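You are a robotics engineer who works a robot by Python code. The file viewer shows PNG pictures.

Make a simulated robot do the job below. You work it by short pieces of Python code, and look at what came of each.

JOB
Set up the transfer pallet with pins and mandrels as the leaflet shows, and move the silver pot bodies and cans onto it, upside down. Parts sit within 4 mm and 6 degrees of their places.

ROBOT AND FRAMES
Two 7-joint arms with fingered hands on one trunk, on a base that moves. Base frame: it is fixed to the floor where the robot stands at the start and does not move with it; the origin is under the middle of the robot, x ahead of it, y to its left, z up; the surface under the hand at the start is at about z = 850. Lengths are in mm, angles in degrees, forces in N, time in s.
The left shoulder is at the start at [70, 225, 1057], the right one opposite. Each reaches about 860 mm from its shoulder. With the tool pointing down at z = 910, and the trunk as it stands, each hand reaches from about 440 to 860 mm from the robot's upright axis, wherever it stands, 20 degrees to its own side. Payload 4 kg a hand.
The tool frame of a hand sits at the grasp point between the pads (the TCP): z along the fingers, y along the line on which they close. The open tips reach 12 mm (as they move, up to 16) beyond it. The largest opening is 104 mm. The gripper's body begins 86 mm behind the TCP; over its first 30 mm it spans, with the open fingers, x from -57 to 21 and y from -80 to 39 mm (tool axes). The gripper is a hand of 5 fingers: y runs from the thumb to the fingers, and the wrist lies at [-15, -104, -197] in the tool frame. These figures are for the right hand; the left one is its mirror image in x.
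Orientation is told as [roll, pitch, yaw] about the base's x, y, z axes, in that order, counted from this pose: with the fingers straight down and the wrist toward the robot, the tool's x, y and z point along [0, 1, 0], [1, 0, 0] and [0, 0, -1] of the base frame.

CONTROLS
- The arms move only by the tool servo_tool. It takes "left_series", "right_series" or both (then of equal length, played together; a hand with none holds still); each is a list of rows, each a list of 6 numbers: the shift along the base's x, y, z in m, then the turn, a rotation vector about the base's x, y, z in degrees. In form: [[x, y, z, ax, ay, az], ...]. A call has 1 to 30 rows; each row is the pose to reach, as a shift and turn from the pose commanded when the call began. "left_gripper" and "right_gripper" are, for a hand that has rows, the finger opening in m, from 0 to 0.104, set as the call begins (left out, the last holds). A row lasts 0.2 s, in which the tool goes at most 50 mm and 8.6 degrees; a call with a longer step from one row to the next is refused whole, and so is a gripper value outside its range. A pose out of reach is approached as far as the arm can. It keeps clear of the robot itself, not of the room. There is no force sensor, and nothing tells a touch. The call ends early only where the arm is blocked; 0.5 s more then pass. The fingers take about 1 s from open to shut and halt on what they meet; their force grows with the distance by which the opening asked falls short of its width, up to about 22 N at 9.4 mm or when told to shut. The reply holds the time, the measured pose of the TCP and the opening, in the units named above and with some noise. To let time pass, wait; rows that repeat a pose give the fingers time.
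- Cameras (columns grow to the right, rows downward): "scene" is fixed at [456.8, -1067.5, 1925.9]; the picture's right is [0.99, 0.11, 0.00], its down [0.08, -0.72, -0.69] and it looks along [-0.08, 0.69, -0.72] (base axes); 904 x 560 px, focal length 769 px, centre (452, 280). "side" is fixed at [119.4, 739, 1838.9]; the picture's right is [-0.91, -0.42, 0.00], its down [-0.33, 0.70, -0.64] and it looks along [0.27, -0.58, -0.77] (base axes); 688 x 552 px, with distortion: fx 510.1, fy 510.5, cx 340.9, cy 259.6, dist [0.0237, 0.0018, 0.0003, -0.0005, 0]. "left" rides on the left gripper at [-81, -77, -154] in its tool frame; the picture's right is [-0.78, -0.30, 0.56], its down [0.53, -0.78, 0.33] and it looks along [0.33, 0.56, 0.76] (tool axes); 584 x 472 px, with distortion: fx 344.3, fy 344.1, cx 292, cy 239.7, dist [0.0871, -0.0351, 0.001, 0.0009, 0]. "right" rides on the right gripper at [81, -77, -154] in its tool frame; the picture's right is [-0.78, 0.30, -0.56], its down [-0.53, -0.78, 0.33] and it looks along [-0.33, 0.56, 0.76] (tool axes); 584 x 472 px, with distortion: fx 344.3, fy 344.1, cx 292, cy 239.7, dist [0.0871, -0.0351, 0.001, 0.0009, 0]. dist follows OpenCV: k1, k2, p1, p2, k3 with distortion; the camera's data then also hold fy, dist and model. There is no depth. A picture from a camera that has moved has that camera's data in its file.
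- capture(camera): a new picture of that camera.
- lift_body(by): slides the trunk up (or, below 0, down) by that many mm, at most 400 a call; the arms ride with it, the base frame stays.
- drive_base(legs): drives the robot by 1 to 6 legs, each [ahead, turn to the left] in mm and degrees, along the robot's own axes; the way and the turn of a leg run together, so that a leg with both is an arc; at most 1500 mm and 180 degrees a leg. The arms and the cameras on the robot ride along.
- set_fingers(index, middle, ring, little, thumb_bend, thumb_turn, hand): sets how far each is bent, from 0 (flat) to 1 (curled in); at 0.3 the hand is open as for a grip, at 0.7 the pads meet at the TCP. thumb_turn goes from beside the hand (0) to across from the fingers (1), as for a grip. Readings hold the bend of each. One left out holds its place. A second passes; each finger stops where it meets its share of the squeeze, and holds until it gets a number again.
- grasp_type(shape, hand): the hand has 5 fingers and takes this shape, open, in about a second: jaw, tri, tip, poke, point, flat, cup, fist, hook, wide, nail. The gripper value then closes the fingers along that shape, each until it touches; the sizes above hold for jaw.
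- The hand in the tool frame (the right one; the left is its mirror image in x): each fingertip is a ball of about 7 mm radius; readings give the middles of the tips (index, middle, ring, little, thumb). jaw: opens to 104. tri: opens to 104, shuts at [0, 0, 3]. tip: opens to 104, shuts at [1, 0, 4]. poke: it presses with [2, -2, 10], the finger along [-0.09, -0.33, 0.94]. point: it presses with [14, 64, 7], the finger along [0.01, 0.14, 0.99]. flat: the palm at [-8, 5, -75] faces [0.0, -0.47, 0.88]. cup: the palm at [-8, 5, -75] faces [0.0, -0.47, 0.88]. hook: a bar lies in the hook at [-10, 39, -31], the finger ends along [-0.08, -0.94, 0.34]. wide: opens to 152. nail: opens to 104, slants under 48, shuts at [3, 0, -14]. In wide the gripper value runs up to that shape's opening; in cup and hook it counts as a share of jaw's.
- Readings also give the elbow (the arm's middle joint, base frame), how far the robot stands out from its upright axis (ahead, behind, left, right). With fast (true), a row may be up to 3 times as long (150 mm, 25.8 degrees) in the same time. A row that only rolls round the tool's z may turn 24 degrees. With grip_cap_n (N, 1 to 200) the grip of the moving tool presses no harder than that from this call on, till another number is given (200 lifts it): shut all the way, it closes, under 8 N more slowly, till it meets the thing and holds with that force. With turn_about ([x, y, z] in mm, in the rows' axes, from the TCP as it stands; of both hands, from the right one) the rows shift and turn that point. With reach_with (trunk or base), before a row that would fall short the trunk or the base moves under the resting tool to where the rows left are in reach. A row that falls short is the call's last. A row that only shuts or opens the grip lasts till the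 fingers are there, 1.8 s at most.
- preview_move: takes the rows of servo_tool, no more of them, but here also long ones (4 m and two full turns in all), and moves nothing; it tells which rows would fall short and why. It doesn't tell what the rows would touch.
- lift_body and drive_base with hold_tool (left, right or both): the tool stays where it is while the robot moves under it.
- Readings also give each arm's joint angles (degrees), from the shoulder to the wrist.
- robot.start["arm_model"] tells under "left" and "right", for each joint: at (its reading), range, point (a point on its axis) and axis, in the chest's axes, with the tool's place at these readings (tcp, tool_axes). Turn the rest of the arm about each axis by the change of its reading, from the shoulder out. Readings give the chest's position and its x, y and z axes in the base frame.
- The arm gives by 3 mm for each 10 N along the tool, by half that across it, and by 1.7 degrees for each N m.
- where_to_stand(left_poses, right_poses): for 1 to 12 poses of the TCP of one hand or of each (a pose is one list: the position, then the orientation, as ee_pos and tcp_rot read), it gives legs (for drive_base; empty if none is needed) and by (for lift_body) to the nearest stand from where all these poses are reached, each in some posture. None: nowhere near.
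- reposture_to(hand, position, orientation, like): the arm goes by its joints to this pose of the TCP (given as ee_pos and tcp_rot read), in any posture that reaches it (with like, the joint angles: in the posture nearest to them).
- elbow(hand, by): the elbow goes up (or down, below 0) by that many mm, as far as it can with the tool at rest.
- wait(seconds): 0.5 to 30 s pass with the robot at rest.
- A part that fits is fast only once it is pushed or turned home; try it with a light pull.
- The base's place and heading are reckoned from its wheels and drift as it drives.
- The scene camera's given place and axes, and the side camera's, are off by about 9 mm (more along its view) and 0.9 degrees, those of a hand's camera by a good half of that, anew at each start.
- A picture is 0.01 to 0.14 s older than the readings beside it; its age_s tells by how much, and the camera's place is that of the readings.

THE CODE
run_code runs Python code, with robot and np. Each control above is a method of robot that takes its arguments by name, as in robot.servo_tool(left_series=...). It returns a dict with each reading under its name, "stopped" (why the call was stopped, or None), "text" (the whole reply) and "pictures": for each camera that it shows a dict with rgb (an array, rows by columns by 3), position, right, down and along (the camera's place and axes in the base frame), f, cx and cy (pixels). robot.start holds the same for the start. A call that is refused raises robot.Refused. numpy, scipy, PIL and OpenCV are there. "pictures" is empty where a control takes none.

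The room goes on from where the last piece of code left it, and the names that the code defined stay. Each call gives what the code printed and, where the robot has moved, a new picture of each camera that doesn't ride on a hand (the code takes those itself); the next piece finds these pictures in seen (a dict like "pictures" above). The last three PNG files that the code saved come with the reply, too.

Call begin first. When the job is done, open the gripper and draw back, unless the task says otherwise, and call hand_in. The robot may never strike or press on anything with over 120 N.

Request:
begin()

```text
The code runs in /workdir/runs/start0.
t: 0.0
left_ee_pos: [553.2, -53.8, 1138.9]
left_tcp_rot: [-0.1, 0.0, 0.0]
left_finger_gap: 103.6
left_shape: jaw
left_bend: [0.3, 0.3, 0.3, 0.3, 0.3, 0.97]
left_fingertips: [[-6.5, 58.2, 1.9], [10.7, 59.5, 3.7], [28.7, 60.0, 0.2], [42.7, 57.1, -19.0], [0.2, -59.2, 2.0]]
left_joint angles: [118.7, 5.3, -78.2, 72.8, -101.3, 97.9, -114.1]
left_elbow: [359.1, 235.2, 1220.1]
right_ee_pos: [409.4, -481.6, 1103.7]
right_tcp_rot: [0.0, -0.1, 0.0]
right_finger_gap: 103.7
right_shape: jaw
right_bend: [0.3, 0.3, 0.3, 0.3, 0.3, 0.97]
right_fingertips: [[5.4, 57.9, 3.1], [-11.3, 58.8, 4.9], [-28.0, 59.1, 0.3], [-42.6, 56.4, -18.4], [0.0, -58.4, 2.0]]
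right_joint angles: [30.9, 110.8, -2.5, 102.0, 108.9, -77.5, 10.6]
right_elbow: [29.3, -534.3, 1167.9]
trunk travel left (down, up): [-552.0, 388.0]
robot x, y, heading: [-2.2, -0.2, -0.2]
stands out: [630.0, 270.0, 308.0, 603.0]
chest position: [0.6, 0.1, 1057.7]
chest axes: [[1.0, 0.0, -0.0002], [0.0, 1.0, 0.0002], [0.0002, -0.0002, 1.0]]
at 0 s; pictures: scene, side
```

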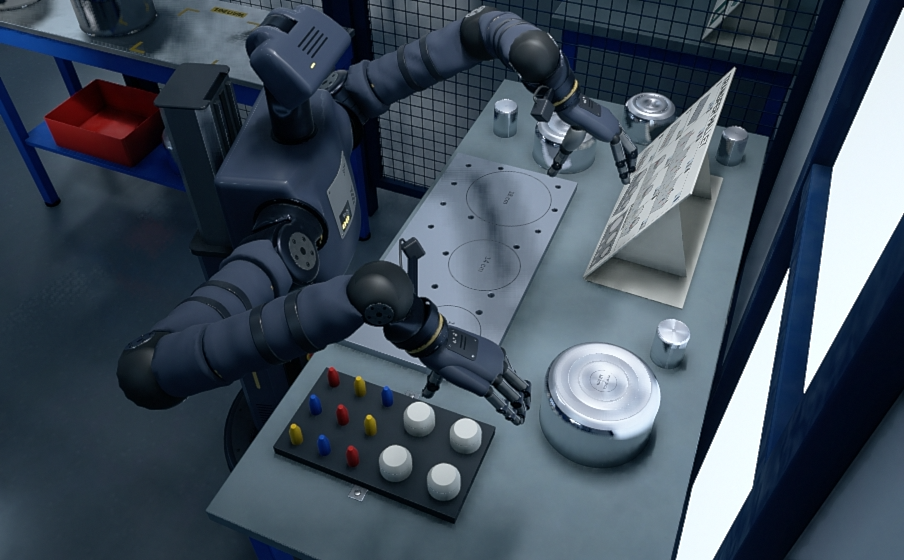

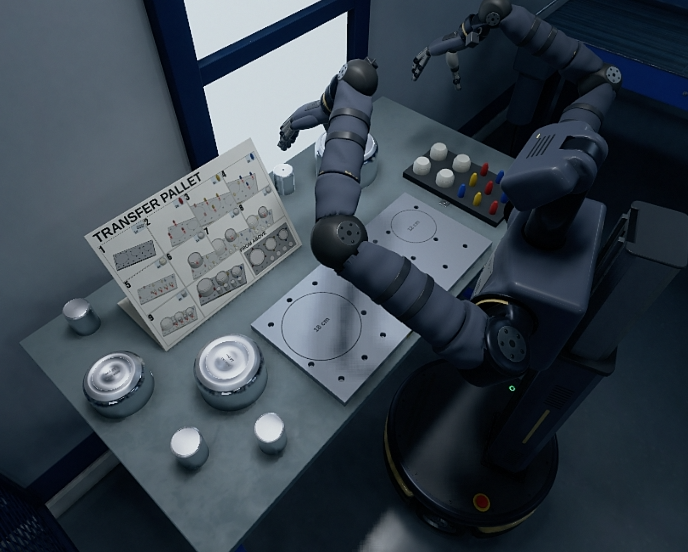

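```python
from PIL import Image
import json
print(robot.start.keys())
print(robot.start['arm_model'])
def save(p,name,scale=1):
    im=Image.fromarray(p['rgb'] if isinstance(p,dict) else p)
    if scale!=1: im=im.resize((int(im.width*scale),int(im.height*scale)),Image.LANCZOS)
    im.save(name)
for c in ['left','right']:
    r=robot.capture(camera=c)
    p=r['pictures'][c]
    print({k:v for k,v in p.items() if k!='rgb'})
    save(p,c+'.png',1.5)
p=robot.start['pictures']['side']
print({k:v for k,v in p.items() if k!='rgb'})
p=robot.start['pictures']['scene']
print({k:v for k,v in p.items() if k!='rgb'})
```

```text
dict_keys(['stopped', 'text', 't', 'left_ee_pos', 'left_tcp_rot', 'left_finger_gap', 'left_shape', 'left_bend', 'left_fingertips', 'left_joint angles', 'left_elbow', 'right_ee_pos', 'right_tcp_rot', 'right_finger_gap', 'right_shape', 'right_bend', 'right_fingertips', 'right_joint angles', 'right_elbow', 'trunk travel left (down, up)', 'robot x, y, heading', 'stands out', 'chest position', 'chest axes', 'pictures', 'arm_model'])
{'left': {'at': [118.69, 5.26, -78.25, 72.83, -101.25, 97.93, -114.05], 'range': [[-66.0, 170.0], [-23.0, 147.0], [-147.0, 147.0], [2.0, 144.0], [-164.0, 164.0], [-115.0, 115.0], [-172.0, 172.0]], 'point': [[69.8, 155.2, 0.0], [69.8, 225.2, 0.0], [156.3, 234.3, 47.4], [357.7, 236.0, 162.2], [398.3, 153.8, 205.1], [448.8, -36.8, 279.6], [481.9, -36.8, 235.7]], 'axis': [[0.0, -1.0, 0.0002], [-0.4802, 0.0002, 0.8772], [-0.8735, -0.0919, -0.4781], [0.4865, -0.203, -0.8498], [-0.2397, 0.9043, -0.3533], [0.7291, 0.408, 0.5496], [-0.6019, -0.0001, 0.7986]], 'slides': [False, False, False, False, False, False, False], 'tcp': [553.3, -51.8, 82.4], 'tool_axes': [[-0.0004, 1.0, -0.0001], [1.0, 0.0004, 0.0001], [0.0001, -0.0001, -1.0]]}, 'right':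 {'at': [30.89, 110.82, -2.49, 101.98, 108.87, -77.47, 10.56], 'range': [[-66.0, 170.0], [-23.0, 147.0], [-147.0, 147.0], [2.0, 144.0], [-164.0, 164.0], [-115.0, 115.0], [-172.0, 172.0]], 'point': [[69.8, -154.8, 0.1], [69.8, -224.8, 0.1], [51.8, -317.3, 30.3], [27.2, -533.5, 110.4], [116.2, -534.1, 158.5], [305.3, -496.4, 243.7], [338.4, -496.4, 199.8]], 'axis': [[0.0, -1.0, 0.0002], [-0.8581, -0.0001, -0.5136], [-0.1825, -0.9347, 0.3051], [-0.4423, 0.3552, 0.8235], [0.8969, 0.179, 0.4044], [0.1466, -0.9831, 0.1101], [0.6019, 0.0003, -0.7986]], 'slides': [False, False, False, False, False, False, False], 'tcp': [409.7, -481.3, 46.5], 'tool_axes': [[-0.0003, 1.0, 0.0002], [1.0, 0.0003, 0.0001], [0.0001, 0.0002, -1.0]]}}
{'position': array([ 477. , -134.2, 1293.7]), 'right': array([-0.2949, -0.7765, -0.557 ]), 'down': array([-0.7788,  0.533 , -0.3307]), 'along': array([ 0.5537,  0.3363, -0.7619]), 'f': 344.3, 'cx': 292.0, 'cy': 239.7, 'fy': 344.1, 'dist': array([ 0.0871, -0.0351,  0.001 ,  0.0009,  0.    ]), 'model': 'radial', 'age_s': 0.101}
{'position': array([ 333.2, -400. , 1257.8]), 'right': array([ 0.2976, -0.776 ,  0.5561]), 'down': array([-0.7764, -0.5357, -0.332 ]), 'along': array([ 0.5556, -0.333 , -0.7619]), 'f': 344.3, 'cx': 292.0, 'cy': 239.7, 'fy': 344.1, 'dist': array([ 0.0871, -0.0351,  0.001 ,  0.0009,  0.    ]), 'model': 'radial', 'age_s': 0.087}
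{'position': array([ 119.4,  739. , 1838.9]), 'right': array([-0.9053, -0.4248,  0.    ]), 'down': array([-0.3272,  0.6973, -0.6377]), 'along': array([ 0.2709, -0.5773, -0.7703]), 'f': 510.1, 'cx': 340.9, 'cy': 259.6, 'fy': 510.5, 'dist': array([ 0.0237,  0.0018,  0.0003, -0.0005,  0.    ]), 'model': 'radial', 'age_s': 0.069}
{'position': array([  456.8, -1067.5,  1925.9]), 'right': array([0.994, 0.109, 0.   ]), 'down': array([ 0.0787, -0.7171, -0.6925]), 'along': array([-0.0755,  0.6884, -0.7214]), 'f': 769.3, 'cx': 452.0, 'cy': 280.0, 'age_s': 0.088}
at 0 s; pictures: left.png, right.png
```

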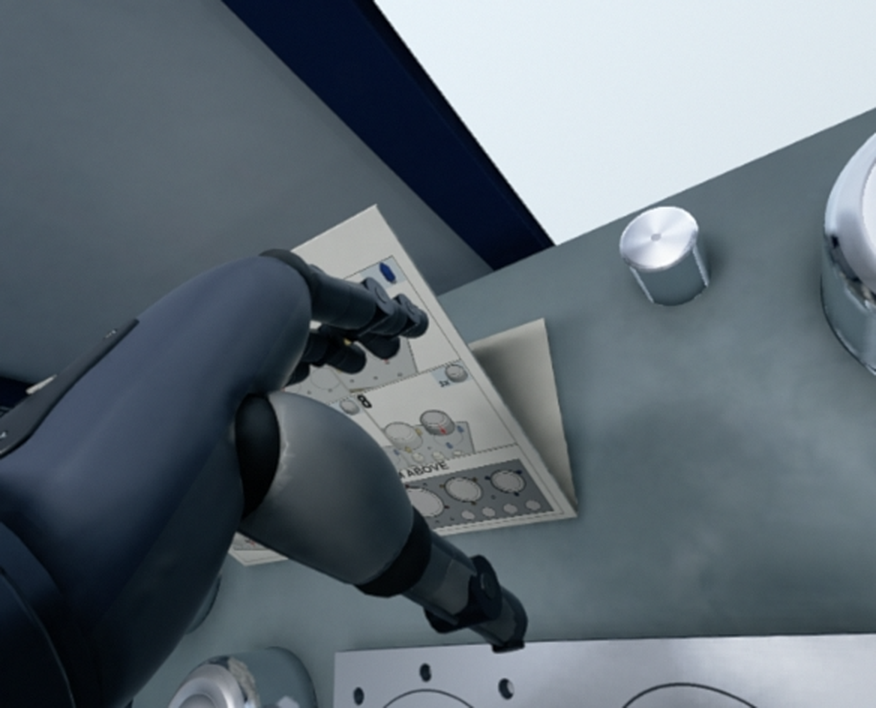

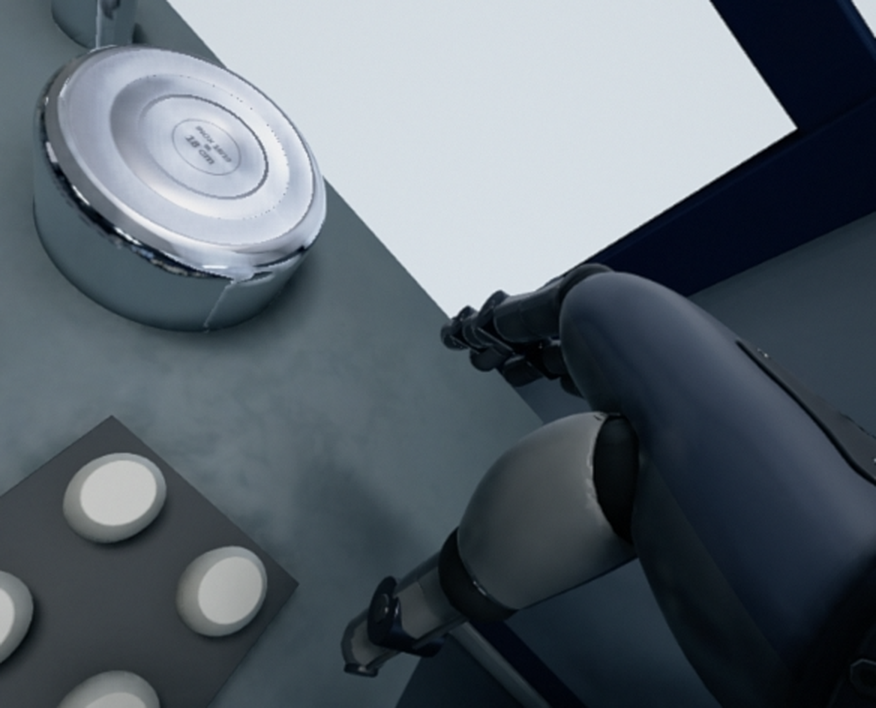

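```python
import cv2
from scipy.spatial.transform import Rotation as Rot
np.set_printoptions(precision=1,suppress=True,linewidth=150)
def KD(p):
    K=np.array([[p['f'],0,p['cx']],[0,p.get('fy',p['f']),p['cy']],[0,0,1.]])
    D=np.array(p.get('dist',np.zeros(5)),float)
    return K,D
def Rcam(p):
    M=np.array([p['right'],p['down'],p['along']],float).T
    u,s,vt=np.linalg.svd(M); return u@vt
def ray(p,uv):
    K,D=KD(p)
    n=cv2.undistortPoints(np.array(uv,float).reshape(-1,1,2),K,D).reshape(-1,2)
    d=np.c_[n,np.ones(len(n))]@Rcam(p).T
    return d/np.linalg.norm(d,axis=1)[:,None]
def onz(p,uv,z):
    d=ray(p,uv); o=np.array(p['position'],float)
    t=(z-o[2])/d[:,2]
    r=o+d*t[:,None]
    return r[0] if np.ndim(uv)==1 else r
def proj(p,X):
    K,D=KD(p); X2=np.array(X,float).reshape(-1,3)
    c=(X2-np.array(p['position']))@Rcam(p)
    uv,_=cv2.projectPoints(c,np.zeros(3),np.zeros(3),K,D)
    uv=uv.reshape(-1,2)
    return uv[0] if np.ndim(X)==1 else uv
def tri(obs):
    A=np.zeros((3,3));b=np.zeros(3)
    for p,uv in obs:
        d=ray(p,uv)[0];M=np.eye(3)-np.outer(d,d);A+=M;b+=M@np.array(p['position'])
    X=np.linalg.solve(A,b)
    return X,[np.round(proj(p,X)-np.array(uv),1) for p,uv in obs]
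S0=robot.start['pictures']['scene'];D0=robot.start['pictures']['side']
print('leaflet top corners', tri([(S0,(735,68)),(D0,(84,236))]), tri([(S0,(720,128)),(D0,(250,139))]))
print('leaflet bottom', tri([(S0,(584,276)),(D0,(302,243))]), onz(D0,(167,351),850),onz(D0,(302,243),850))
print('pallet corner',tri([(S0,(577,180)),(D0,(251,323))]),tri([(S0,(457,153)),(D0,(346,400))]))
for n,uv in dict(c1=(251,323),c2=(346,400),c3=(491,239),c4=(407,193)).items(): print(n,onz(D0,uv,865))
for n,uv in dict(t1=(207,512),t2=(504,80),t3=(768,137),tr1=(274,447),tr2=(455,518),tr3=(495,428),tr4=(326,367)).items(): print(n,onz(S0,uv,850))
print('pot14',tri([(S0,(565,125)),(D0,(229,359))]))
print('pot12',tri([(S0,(650,104)),(D0,(113,371))]))
print('can',tri([(S0,(733,133)),(D0,(77,308))]))
print('can',tri([(S0,(506,105)),(D0,(270,426))]))
print('can',tri([(S0,(673,331)),(D0,(283,171))]))
print('mandrel',tri([(S0,(466,430)),(D0,(421,160))]))
im=Image.fromarray(D0['rgb']).crop((70,120,320,370)).resize((1000,1000),Image.LANCZOS);im.save('a.png')
im=Image.fromarray(S0['rgb']).crop((250,320,530,540)).resize((1120,880),Image.LANCZOS);im.save('b.png')
```

```text
leaflet top corners (array([ 860.2,  346.2, 1109. ]), [array([-4.3,  2.9]), array([-4.6, -2.8])]) (array([ 730.5,    1. , 1174.1]), [array([-30.2,  14.9]), array([-20.2, -14.2])])
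leaflet bottom (array([590. ,  -8.5, 852.3]), [array([-4.3,  1.2]), array([-3.1, -1.2])]) [701.  393.6 850. ] [581.9  -9.8 850. ]
pallet corner (array([574.4, 264.2, 869.4]), [array([-4.3,  1.4]), array([-4. , -1.6])]) (array([305.2, 338.8, 866.5]), [array([-3.9,  0.5]), array([-4.2, -1.3])])
c1 [566.2 261.9 865. ]
c2 [296.6 337.  865. ]
c3 [ 143.1 -216.1  865. ]
c4 [ 397.6 -286.1  865. ]
t1 [  30.8 -561.6  850. ]
t2 [399.7 685.7 850. ]
t3 [1034.4  505.4  850. ]
tr1 [ 100.8 -441.2  850. ]
tr2 [ 402.4 -530.5  850. ]
tr3 [ 450.8 -366.9  850. ]
tr4 [ 148.2 -274.5  850. ]
pot14 (array([542.3, 383.6, 927.1]), [array([-3.8,  1.3]), array([-4.1, -1.6])])
pot12 (array([738.7, 498.7, 919.2]), [array([-3.5,  1.8]), array([-4.2, -1.8])])
can (array([916.5, 411.2, 913.1]), [array([-3.5,  2.1]), array([-3.8, -1.9])])
can (array([404.2, 464.7, 916.5]), [array([-4.6,  1.1]), array([-5.6, -1.9])])
can (array([ 735. , -179.8,  908.1]), [array([-4.2,  1.4]), array([-2.4, -1.2])])
mandrel (array([ 403.9, -403.5,  892.3]), [array([-1.4,  0.1]), array([-0.7, -0.2])])
at 0 s; pictures: a.png, b.png
```

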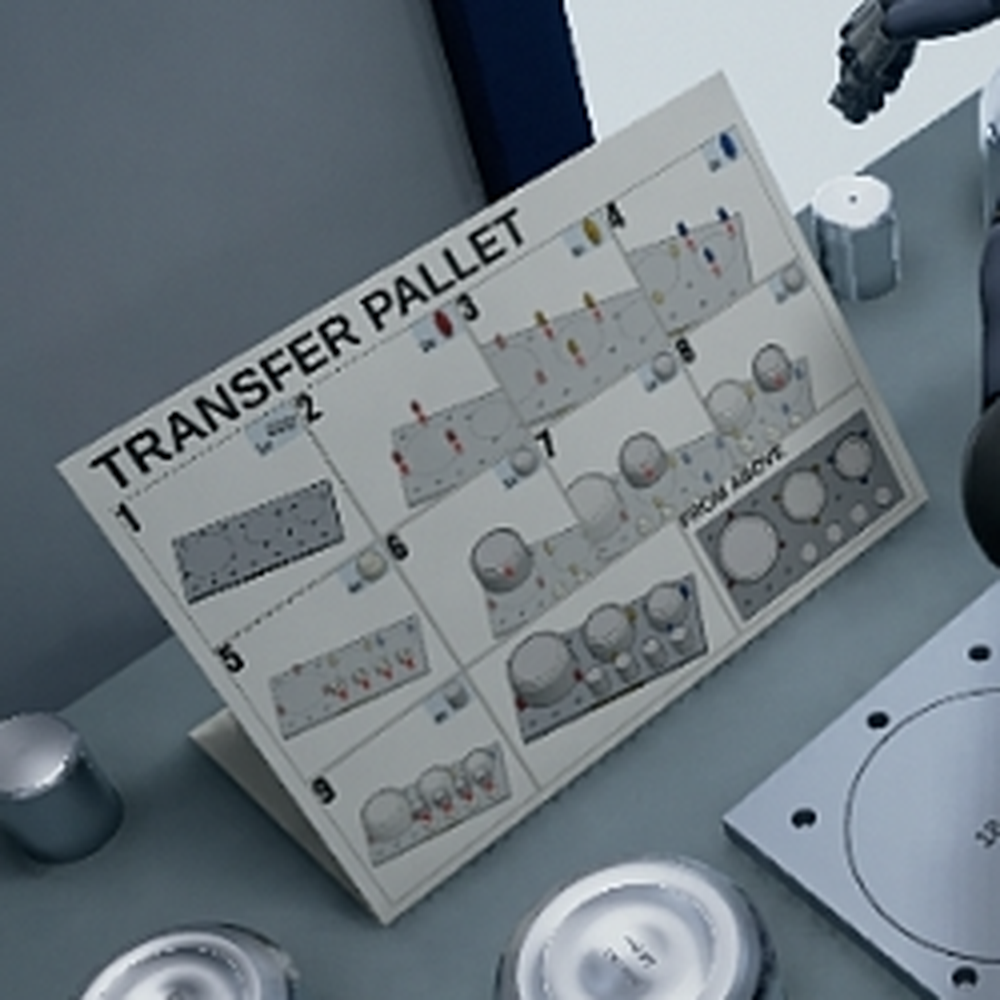

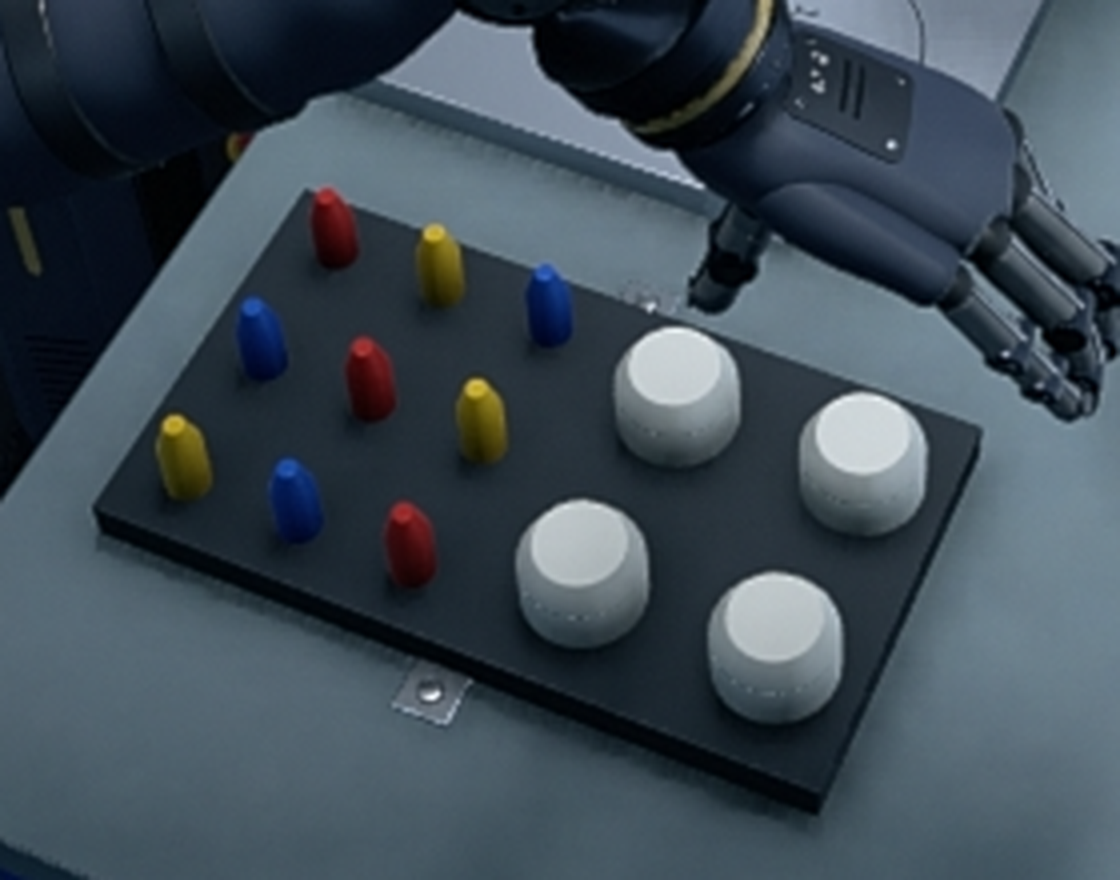

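```python
R0=np.array([[0,1,0],[1,0,0],[0,0,-1.]]).T
def Rof(rpy): return Rot.from_euler('xyz',rpy,degrees=True).as_matrix()@R0
def rpyof(R): return Rot.from_matrix(R@R0.T).as_euler('xyz',degrees=True)
last=robot.capture(camera='left')
print(last.keys())
CAMP={'left':np.array([-81,-77,-154.]),'right':np.array([81,-77,-154.])}
CAMR={}
for h in ['left','right']:
    r=robot.capture(camera=h);p=r['pictures'][h]
    Rt=Rof(robot.start[h+'_tcp_rot'])
    CAMR[h]=Rt.T@Rcam(p)
    print(h,np.round(CAMR[h].T,3).tolist(), Rt.T@(p['position']-np.array(robot.start[h+'_ee_pos'])))
CMD={h:(np.array(robot.start[h+'_ee_pos'],float),Rof(robot.start[h+'_tcp_rot'])) for h in ['left','right']}
def rows_to(h,way,step=40,astep=7,n=None):
    p0,Ra=CMD[h]; rows=[];pp,Rp=p0,Ra
    for (p1,R1) in way:
        p1=np.array(p1,float)
        rv=Rot.from_matrix(R1@Rp.T).as_rotvec()
        k=n or max(1,int(np.ceil(max(np.linalg.norm(p1-pp)/step,np.degrees(np.linalg.norm(rv))/astep))))
        for i in range(1,k+1):
            s=i/k
            p=pp+(p1-pp)*s;R=Rot.from_rotvec(rv*s).as_matrix()@Rp
            rows.append(list((p-p0)/1000)+list(Rot.from_matrix(R@Ra.T).as_rotvec(degrees=True)))
        pp,Rp=p1,R1
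    return [[float(x) for x in r] for r in rows]
def prev(h,pos,rpy):
    r=robot.preview_move(**{h+'_series':rows_to(h,[(pos,Rof(rpy))],step=60,astep=12)})
    print(r['text']);return r
def fakecam(h,pos,rpy):
    R=Rof(rpy);Rc=R@CAMR[h]
    return dict(position=np.array(pos)+R@CAMP[h],right=Rc[:,0],down=Rc[:,1],along=Rc[:,2],f=344.3,fy=344.1,cx=292,cy=239.7,dist=np.array([0.0871,-0.0351,0.001,0.0009,0]))
LC=np.array([[701,394,850],[582,-10,850],[741,-57,1109],[860,346,1109.]])
for pos,rpy in [((520,280,1080),(0,-25,-30)),((520,300,1060),(0,-30,-30)),((540,300,1060),(0,-20,-20))]:
    fc=fakecam('left',pos,rpy);print(fc['position'],proj(fc,LC).tolist());prev('left',pos,rpy)
```

```text
dict_keys(['stopped', 'text', 'taken', 'pictures'])
left [[-0.775, -0.295, 0.558], [0.534, -0.779, 0.33], [0.338, 0.554, 0.761]] [ -80.7  -76.2 -154.7]
right [[-0.776, 0.299, -0.556], [-0.536, -0.777, 0.331], [-0.333, 0.554, 0.763]] [  81.6  -75.9 -154.2]
[ 362.7  277.3 1187. ] [[288.59254651713684, 418.6108494655596], [584.4332438458885, 191.38154756556662], [389.50168058058614, -8.46194858748396], [140.5471054349724, 231.47349318319502]]
every row is in reach
left fingertips at the last pose, as now bent (base frame): [[564.0, 250.0, 1102.0], [574.0, 264.0, 1102.0], [581.0, 279.0, 1106.0], [580.0, 297.0, 1122.0], [475.0, 308.0, 1054.0]]
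[ 355.1  301.7 1154.9] [[293.98183653490617, 416.7755793333567], [609.1341228182503, 183.66399620205823], [405.00982306883554, -10.065938658264002], [154.42958556078653, 221.047242425004]]
every row is in reach
left fingertips at the last pose, as now bent (base frame): [[562.0, 271.0, 1087.0], [572.0, 285.0, 1087.0], [579.0, 300.0, 1091.0], [576.0, 319.0, 1106.0], [477.0, 327.0, 1029.0]]
[ 394.8  266.6 1178.4] [[300.26015584488874, 364.83837290599456], [674.3144477752888, 145.50172581234426], [465.29085910806486, -139.18141565229394], [153.13729968520744, 168.2729415571652]]
every row is in reach
left fingertips at the last pose, as now bent (base frame): [[590.0, 277.0, 1078.0], [597.0, 293.0, 1077.0], [603.0, 309.0, 1081.0], [599.0, 326.0, 1098.0], [489.0, 320.0, 1039.0]]
at 0 s; pictures: scene, side
```

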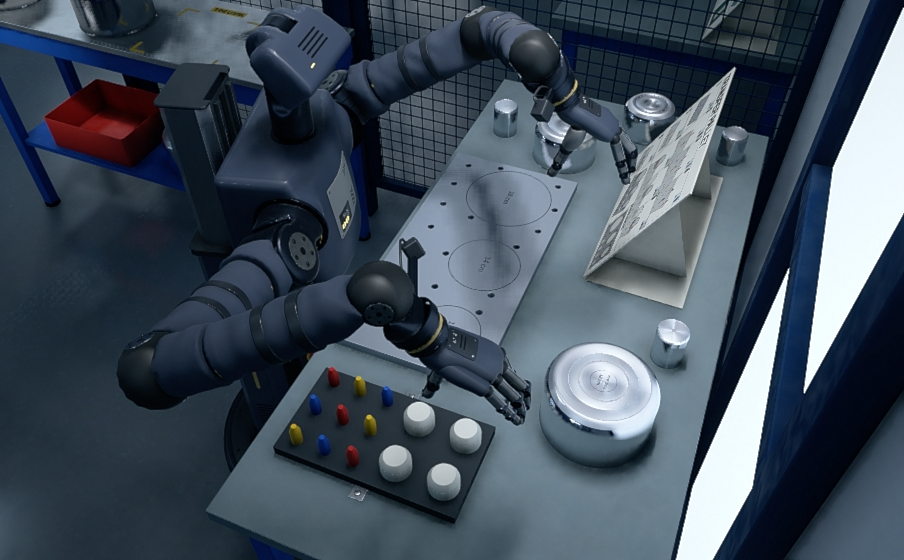

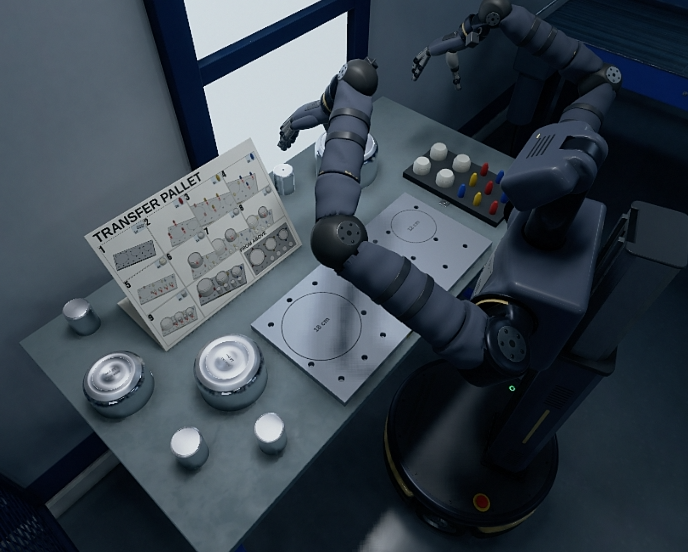

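```python
ST=dict(robot.start)
def upd(r):
    global ST
    if 'left_ee_pos' in r: ST=r
    return r
def meas(h): return np.array(ST[h+'_ee_pos'],float),Rof(ST[h+'_tcp_rot'])
def sync(h=None):
    for k in ([h] if h else ['left','right']): CMD[k]=meas(k)
def show(h):
    print(h,'t',ST['t'],'pos',np.array(ST[h+'_ee_pos']),'rot',np.array(ST[h+'_tcp_rot']),'gap',ST[h+'_finger_gap'],'err',np.array(ST[h+'_ee_pos'])-CMD[h][0],'elbow',np.array(ST[h+'_elbow']),'chest',np.array(ST['chest position']))
def asR(o): 
    o=np.array(o,float); return o if o.shape==(3,3) else Rof(o)
def path(h,way,grip=None,step=40,astep=7,n=None,quiet=False,hold=0,**kw):
    way=[(np.array(p,float),CMD[h][1] if o is None else asR(o)) for p,o in way]
    rows=rows_to(h,way,step,astep,n)
    rows+= [rows[-1]]*hold
    p0,Ra=CMD[h]
    base=np.zeros(6)
    while rows:
        ch=rows[:30];rows=rows[30:]
        Rb=Rot.from_rotvec(base[3:],degrees=True)
        ser=[[float(v) for v in list(np.array(r[:3])-base[:3])+list((Rot.from_rotvec(r[3:],degrees=True)*Rb.inv()).as_rotvec(degrees=True))] for r in ch]
        a={h+'_series':ser}
        if grip is not None: a[h+'_gripper']=grip/1000
        r=upd(robot.servo_tool(**a,**kw))
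        base=np.array(ch[-1])
        CMD[h]=(p0+base[:3]*1000,Rot.from_rotvec(base[3:],degrees=True).as_matrix()@Ra)
        if r['stopped']:
            print('STOPPED',r['stopped']);print(r['text'][:600]);show(h);sync(h);return r
        e=np.linalg.norm(meas(h)[0]-CMD[h][0])
        if e>8: print('LARGE ERR',e,r['text'][:400])
    if not quiet: show(h)
    return r
def mv(h,pos,o=None,**kw): return path(h,[(pos,o)],**kw)
def rel(h,d,**kw): return mv(h,CMD[h][0]+np.array(d,float),None,**kw)
def cap(c): return robot.capture(camera=c)['pictures'][c]
def rect(p,origin,ex,ey,w,h,s):
    # picture of plane: origin top-left, ex right, ey down, size w x h mm, s px/mm
    u,v=np.meshgrid(np.arange(int(w*s))/s,np.arange(int(h*s))/s)
    X=np.array(origin)+u[...,None]*np.array(ex)+v[...,None]*np.array(ey)
    K,D=KD(p);c=(X.reshape(-1,3)-np.array(p['position']))@Rcam(p)
    x=c[:,0]/c[:,2];y=c[:,1]/c[:,2];r2=x*x+y*y
    k=1+D[0]*r2+D[1]*r2**2+D[4]*r2**3
    xd=x*k+2*D[2]*x*y+D[3]*(r2+2*x*x);yd=y*k+D[2]*(r2+2*y*y)+2*D[3]*x*y
    mx=(K[0,0]*xd+K[0,2]);my=(K[1,1]*yd+K[1,2]);bad=(c[:,2]<=0)|(r2>2.5);mx[bad]=-10
    return cv2.remap(p['rgb'],mx.reshape(u.shape).astype('f4'),my.reshape(u.shape).astype('f4'),cv2.INTER_CUBIC)
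lex=(LC[1]-LC[0]);lex/=np.linalg.norm(lex);ley=LC[0]-LC[3];ley-=lex*(ley@lex);ley/=np.linalg.norm(ley)
r=mv('left',(530,300,1070),(0,-27,-15))
print(r['text'])
L1=cap('left');save(L1,'a.png',1.5)
save(rect(L1,LC[3]-20*lex-20*ley,lex,ley,460,350,2.8),'b.png')
```

```text
left t 2.6 pos [ 530.6  302.3 1070.2] rot [  0.4 -27.1 -15.1] gap 103.7 err [0.6 2.3 0.2] elbow [ 141.5  547.5 1074. ] chest [   0.9   -0.3 1057.7]
t: 2.6
left_ee_pos: [530.6, 302.3, 1070.2]
left_tcp_rot: [0.4, -27.1, -15.1]
left_finger_gap: 103.7
left_shape: jaw
left_bend: [0.3, 0.3, 0.3, 0.3, 0.3, 0.97]
left_fingertips: [[-6.5, 58.2, 1.9], [10.7, 59.5, 3.7], [28.7, 60.0, 0.2], [42.7, 57.1, -19.0], [0.2, -59.2, 2.0]]
left_joint angles: [98.6, 80.8, -70.8, 121.5, -105.6, 56.2, -147.2]
left_elbow: [141.5, 547.5, 1074.0]
right_ee_pos: [409.7, -482.3, 1102.8]
right_tcp_rot: [0.1, -0.1, 0.0]
right_finger_gap: 103.7
right_shape: jaw
right_bend: [0.3, 0.3, 0.3, 0.3, 0.3, 0.97]
right_fingertips: [[5.4, 57.9, 3.1], [-11.3, 58.8, 4.9], [-28.0, 59.1, 0.3], [-42.6, 56.4, -18.4], [0.0, -58.4, 2.0]]
right_joint angles: [30.9, 110.8, -2.5, 101.9, 108.8, -77.5, 10.5]
right_elbow: [25.3, -534.8, 1165.8]
left joints allow a turn about the tool's z of: [10.0, -330.0]
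trunk travel left (down, up): [-552.0, 388.0]
robot x, y, heading: [-2.2, -0.2, -0.2]
stands out: [599.0, 270.0, 617.0, 603.0]
chest position: [0.9, -0.3, 1057.7]
chest axes: [[1.0, 0.0, -0.0005], [0.0, 1.0, 0.0007], [0.0005, -0.0007, 1.0]]
at 3 s; pictures: scene, side, a.png, b.png
```

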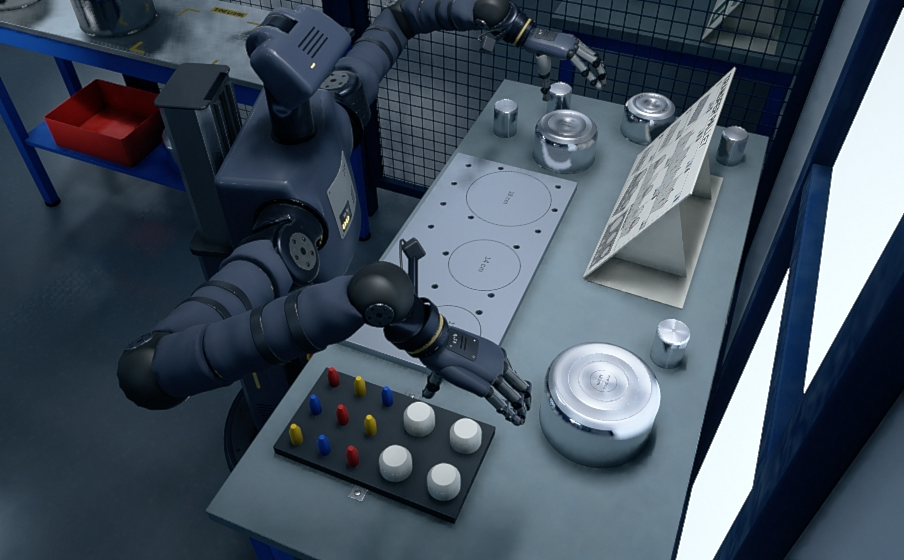

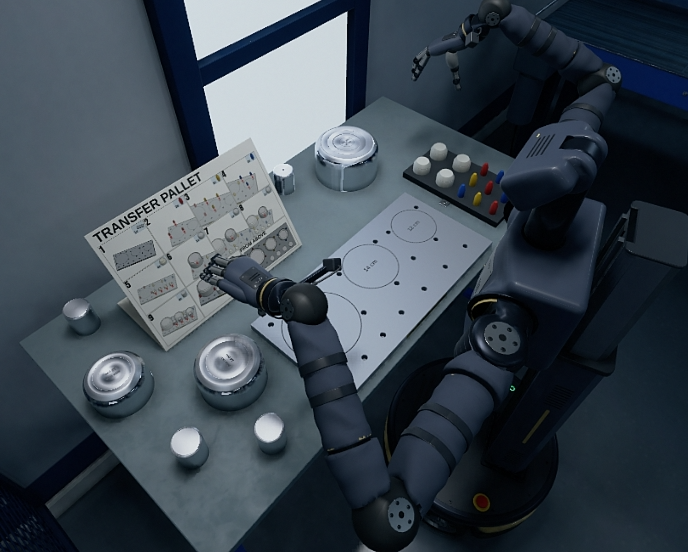

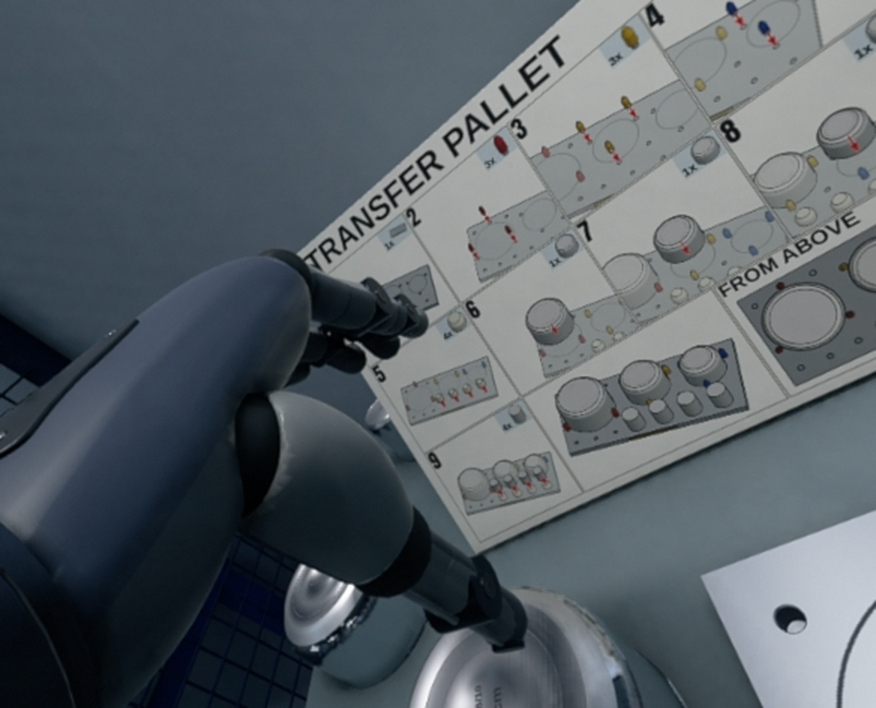

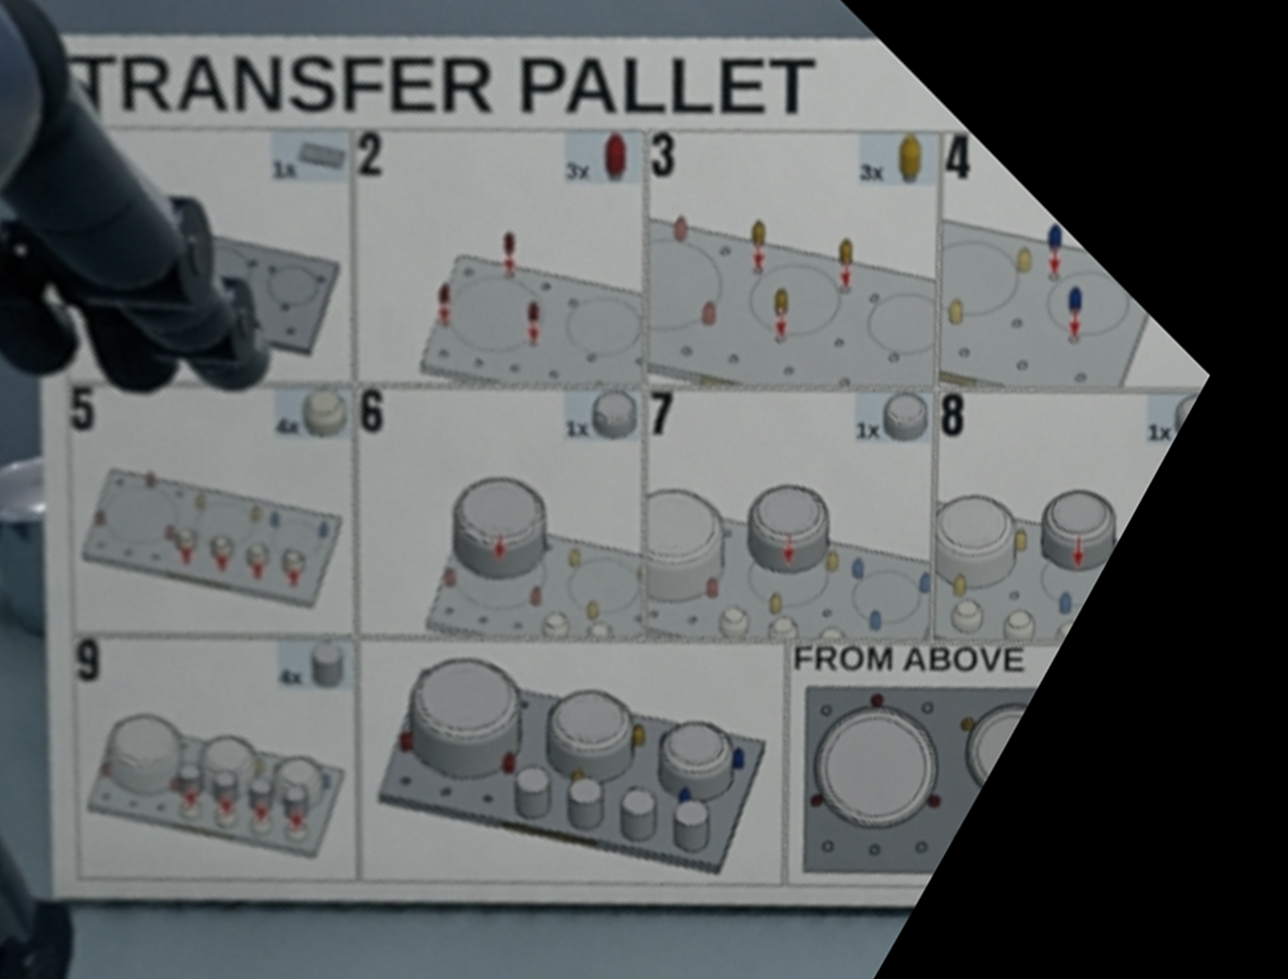

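```python
r=mv('left',(520,130,1030),(0,-22,-25))
L2=cap('left');save(L2,'a.png',1.5)
save(rect(L2,LC[3]+180*lex+20*ley,lex,ley,260,300,4),'b.png')
save(rect(L2,LC[3]+250*lex+200*ley,lex,ley,180,105,7),'c.png')
```

```text
left t 4.1 pos [ 520.9  131.8 1030.1] rot [  0.1 -21.9 -24.6] gap 103.7 err [0.9 1.8 0.1] elbow [ 255.1  495.3 1094.8] chest [   0.3   -1.2 1054. ]
at 4 s; pictures: scene, side, a.png, b.png, c.png
```

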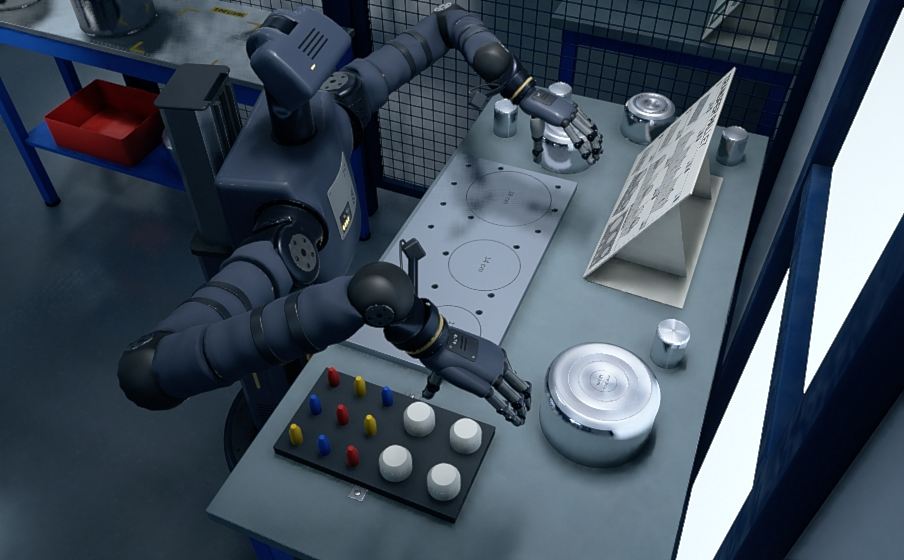

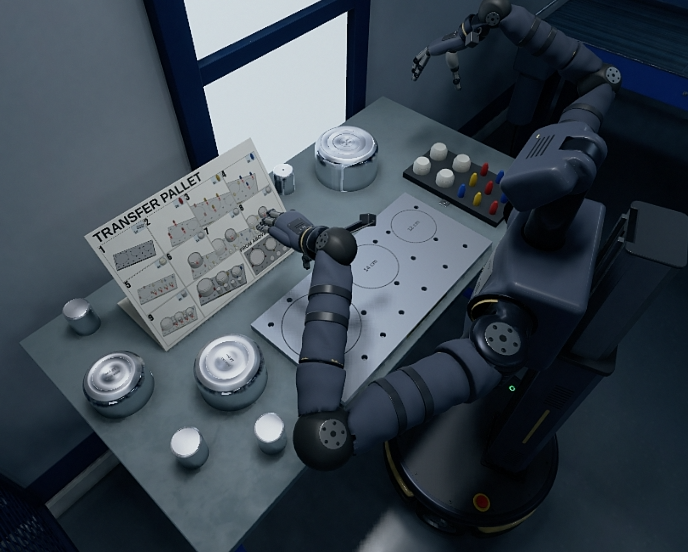

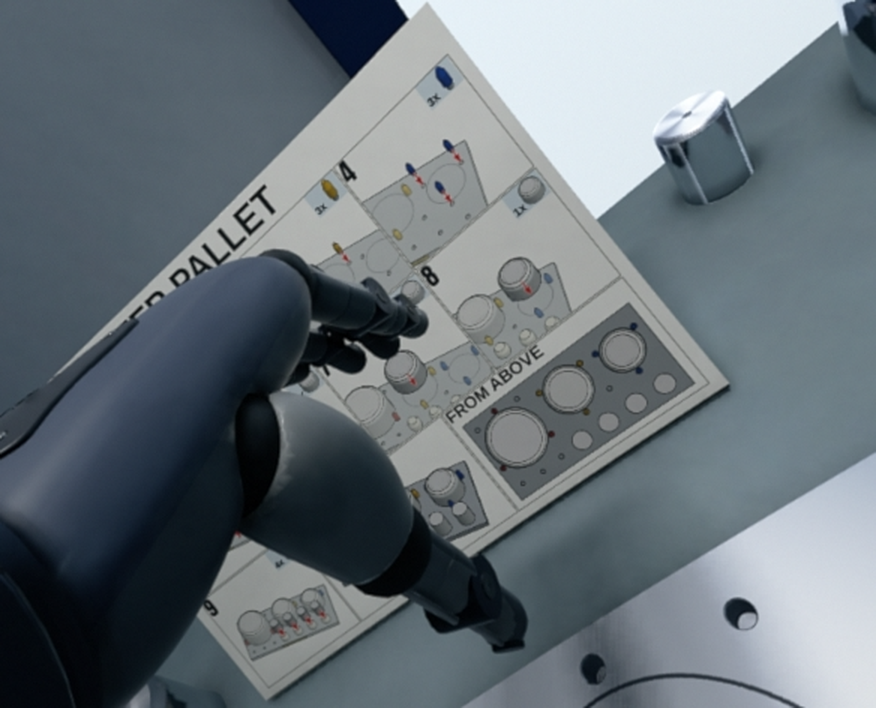

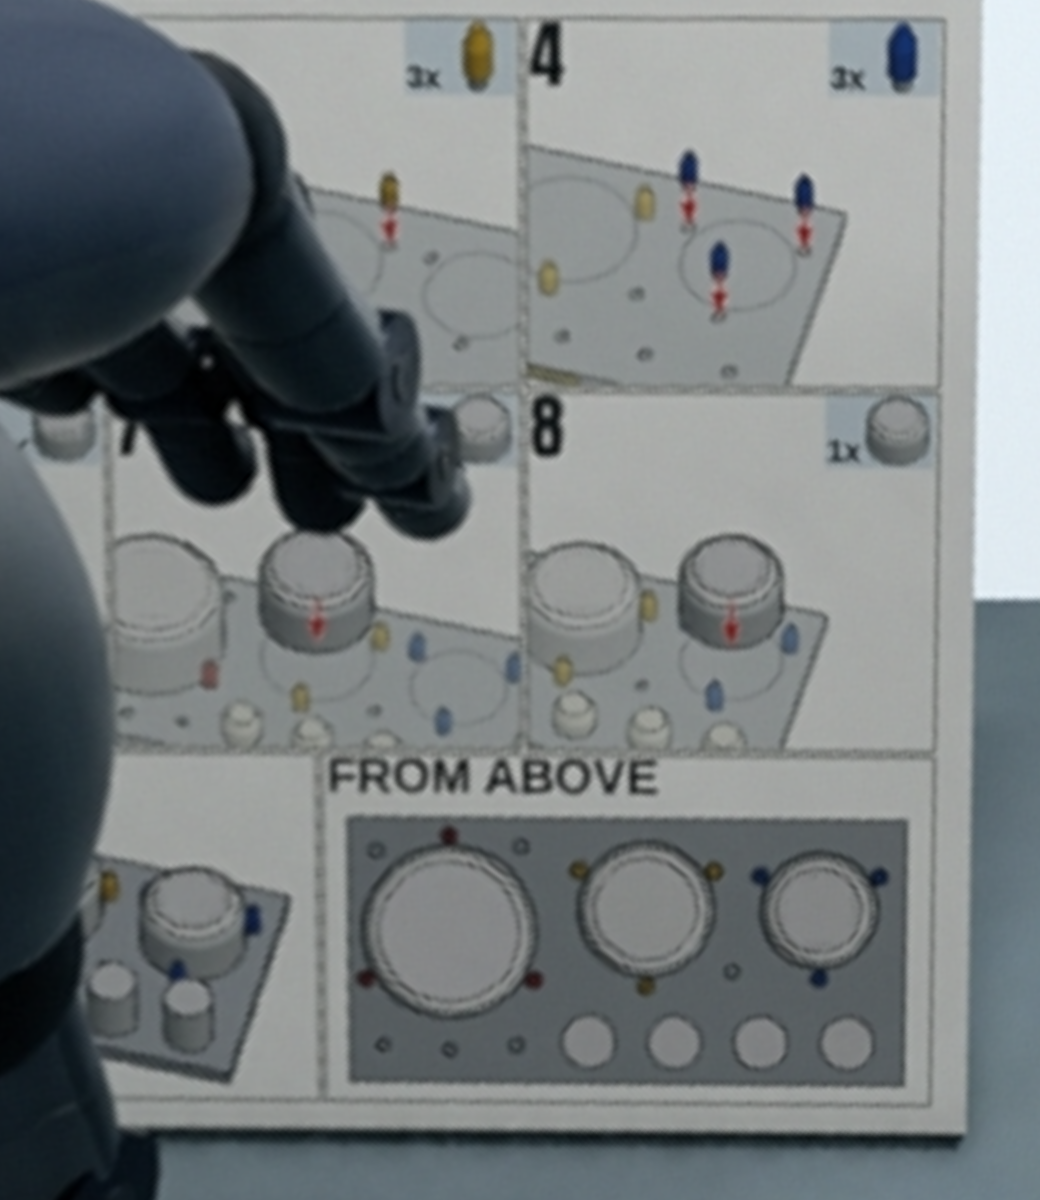

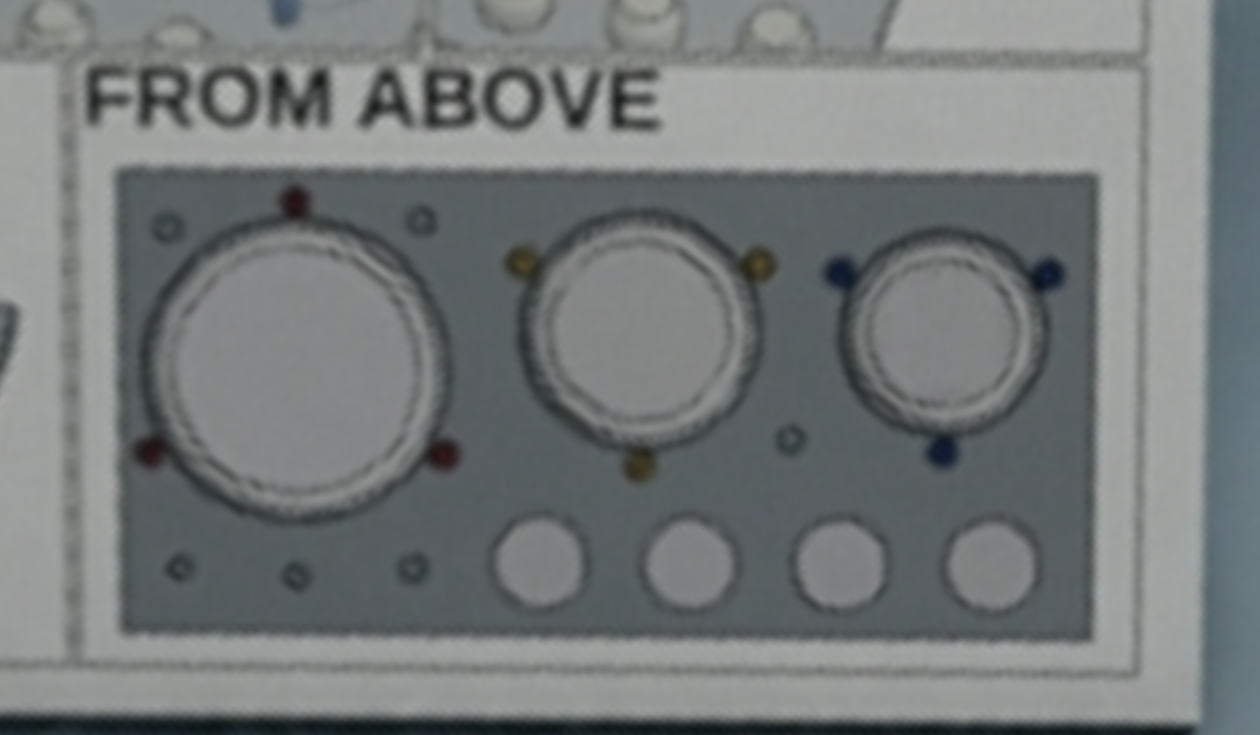

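```python
print('other table leg',onz(S0,(52,205),0), 'table edge',onz(S0,(0,28),850),onz(S0,(250,88),850))
print('fence',onz(S0,(420,200),0),onz(S0,(375,185),0))
print('conveyor',onz(D0,(560,65),850),onz(D0,(687,110),850), onz(D0,(560,130),0))
th=np.radians(-15.8)
eu=np.array([np.cos(th),np.sin(th),0]);ev=np.array([-np.sin(th),np.cos(th),0]);ez=np.array([0,0,1.])
def UV(X): X=np.array(X);return np.stack([X@eu,X@ev,X[...,2]],-1)
def XY(u,v,z): return u*eu+v*ev+z*ez
a=rect(seen['side'],XY(950,850,865),-ev,-eu,1450,850,0.9);save(a,'a.png')
a=rect(seen['scene'],XY(950,850,865),-ev,-eu,1450,850,0.9);save(a,'b.png')
P=[list(XY(245,-370,890))+[0,0,-16],list(XY(245,-255,890))+[0,0,-16],list(XY(500,-370,890))+[0,0,-16],list(XY(460,305,890))+[0,0,10],list(XY(310,390,890))+[0,0,20],list(XY(240,160,890))+[0,0,0],list(XY(240,-105,890))+[0,0,-16]]
P=[[float(x) for x in p] for p in P]
r=robot.where_to_stand(right_poses=P);print(r['text'])
```

```text
other table leg [-1310.4   998.9     0. ] table edge [-1034.    801.7   850. ] [-241.7  577.5  850. ]
fence [  86.  1181.8    0. ] [-102.6 1252.6    0. ]
conveyor [  135.4 -1172.9   850. ] [ -288.1 -1058.    850. ] [   18.8 -2083.2     0. ]
legs: [[0.0, 45.0], [106.1, 0.0], [0.0, -45.0]]
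by: 300.0
at 4 s; pictures: scene, side, a.png, b.png
```

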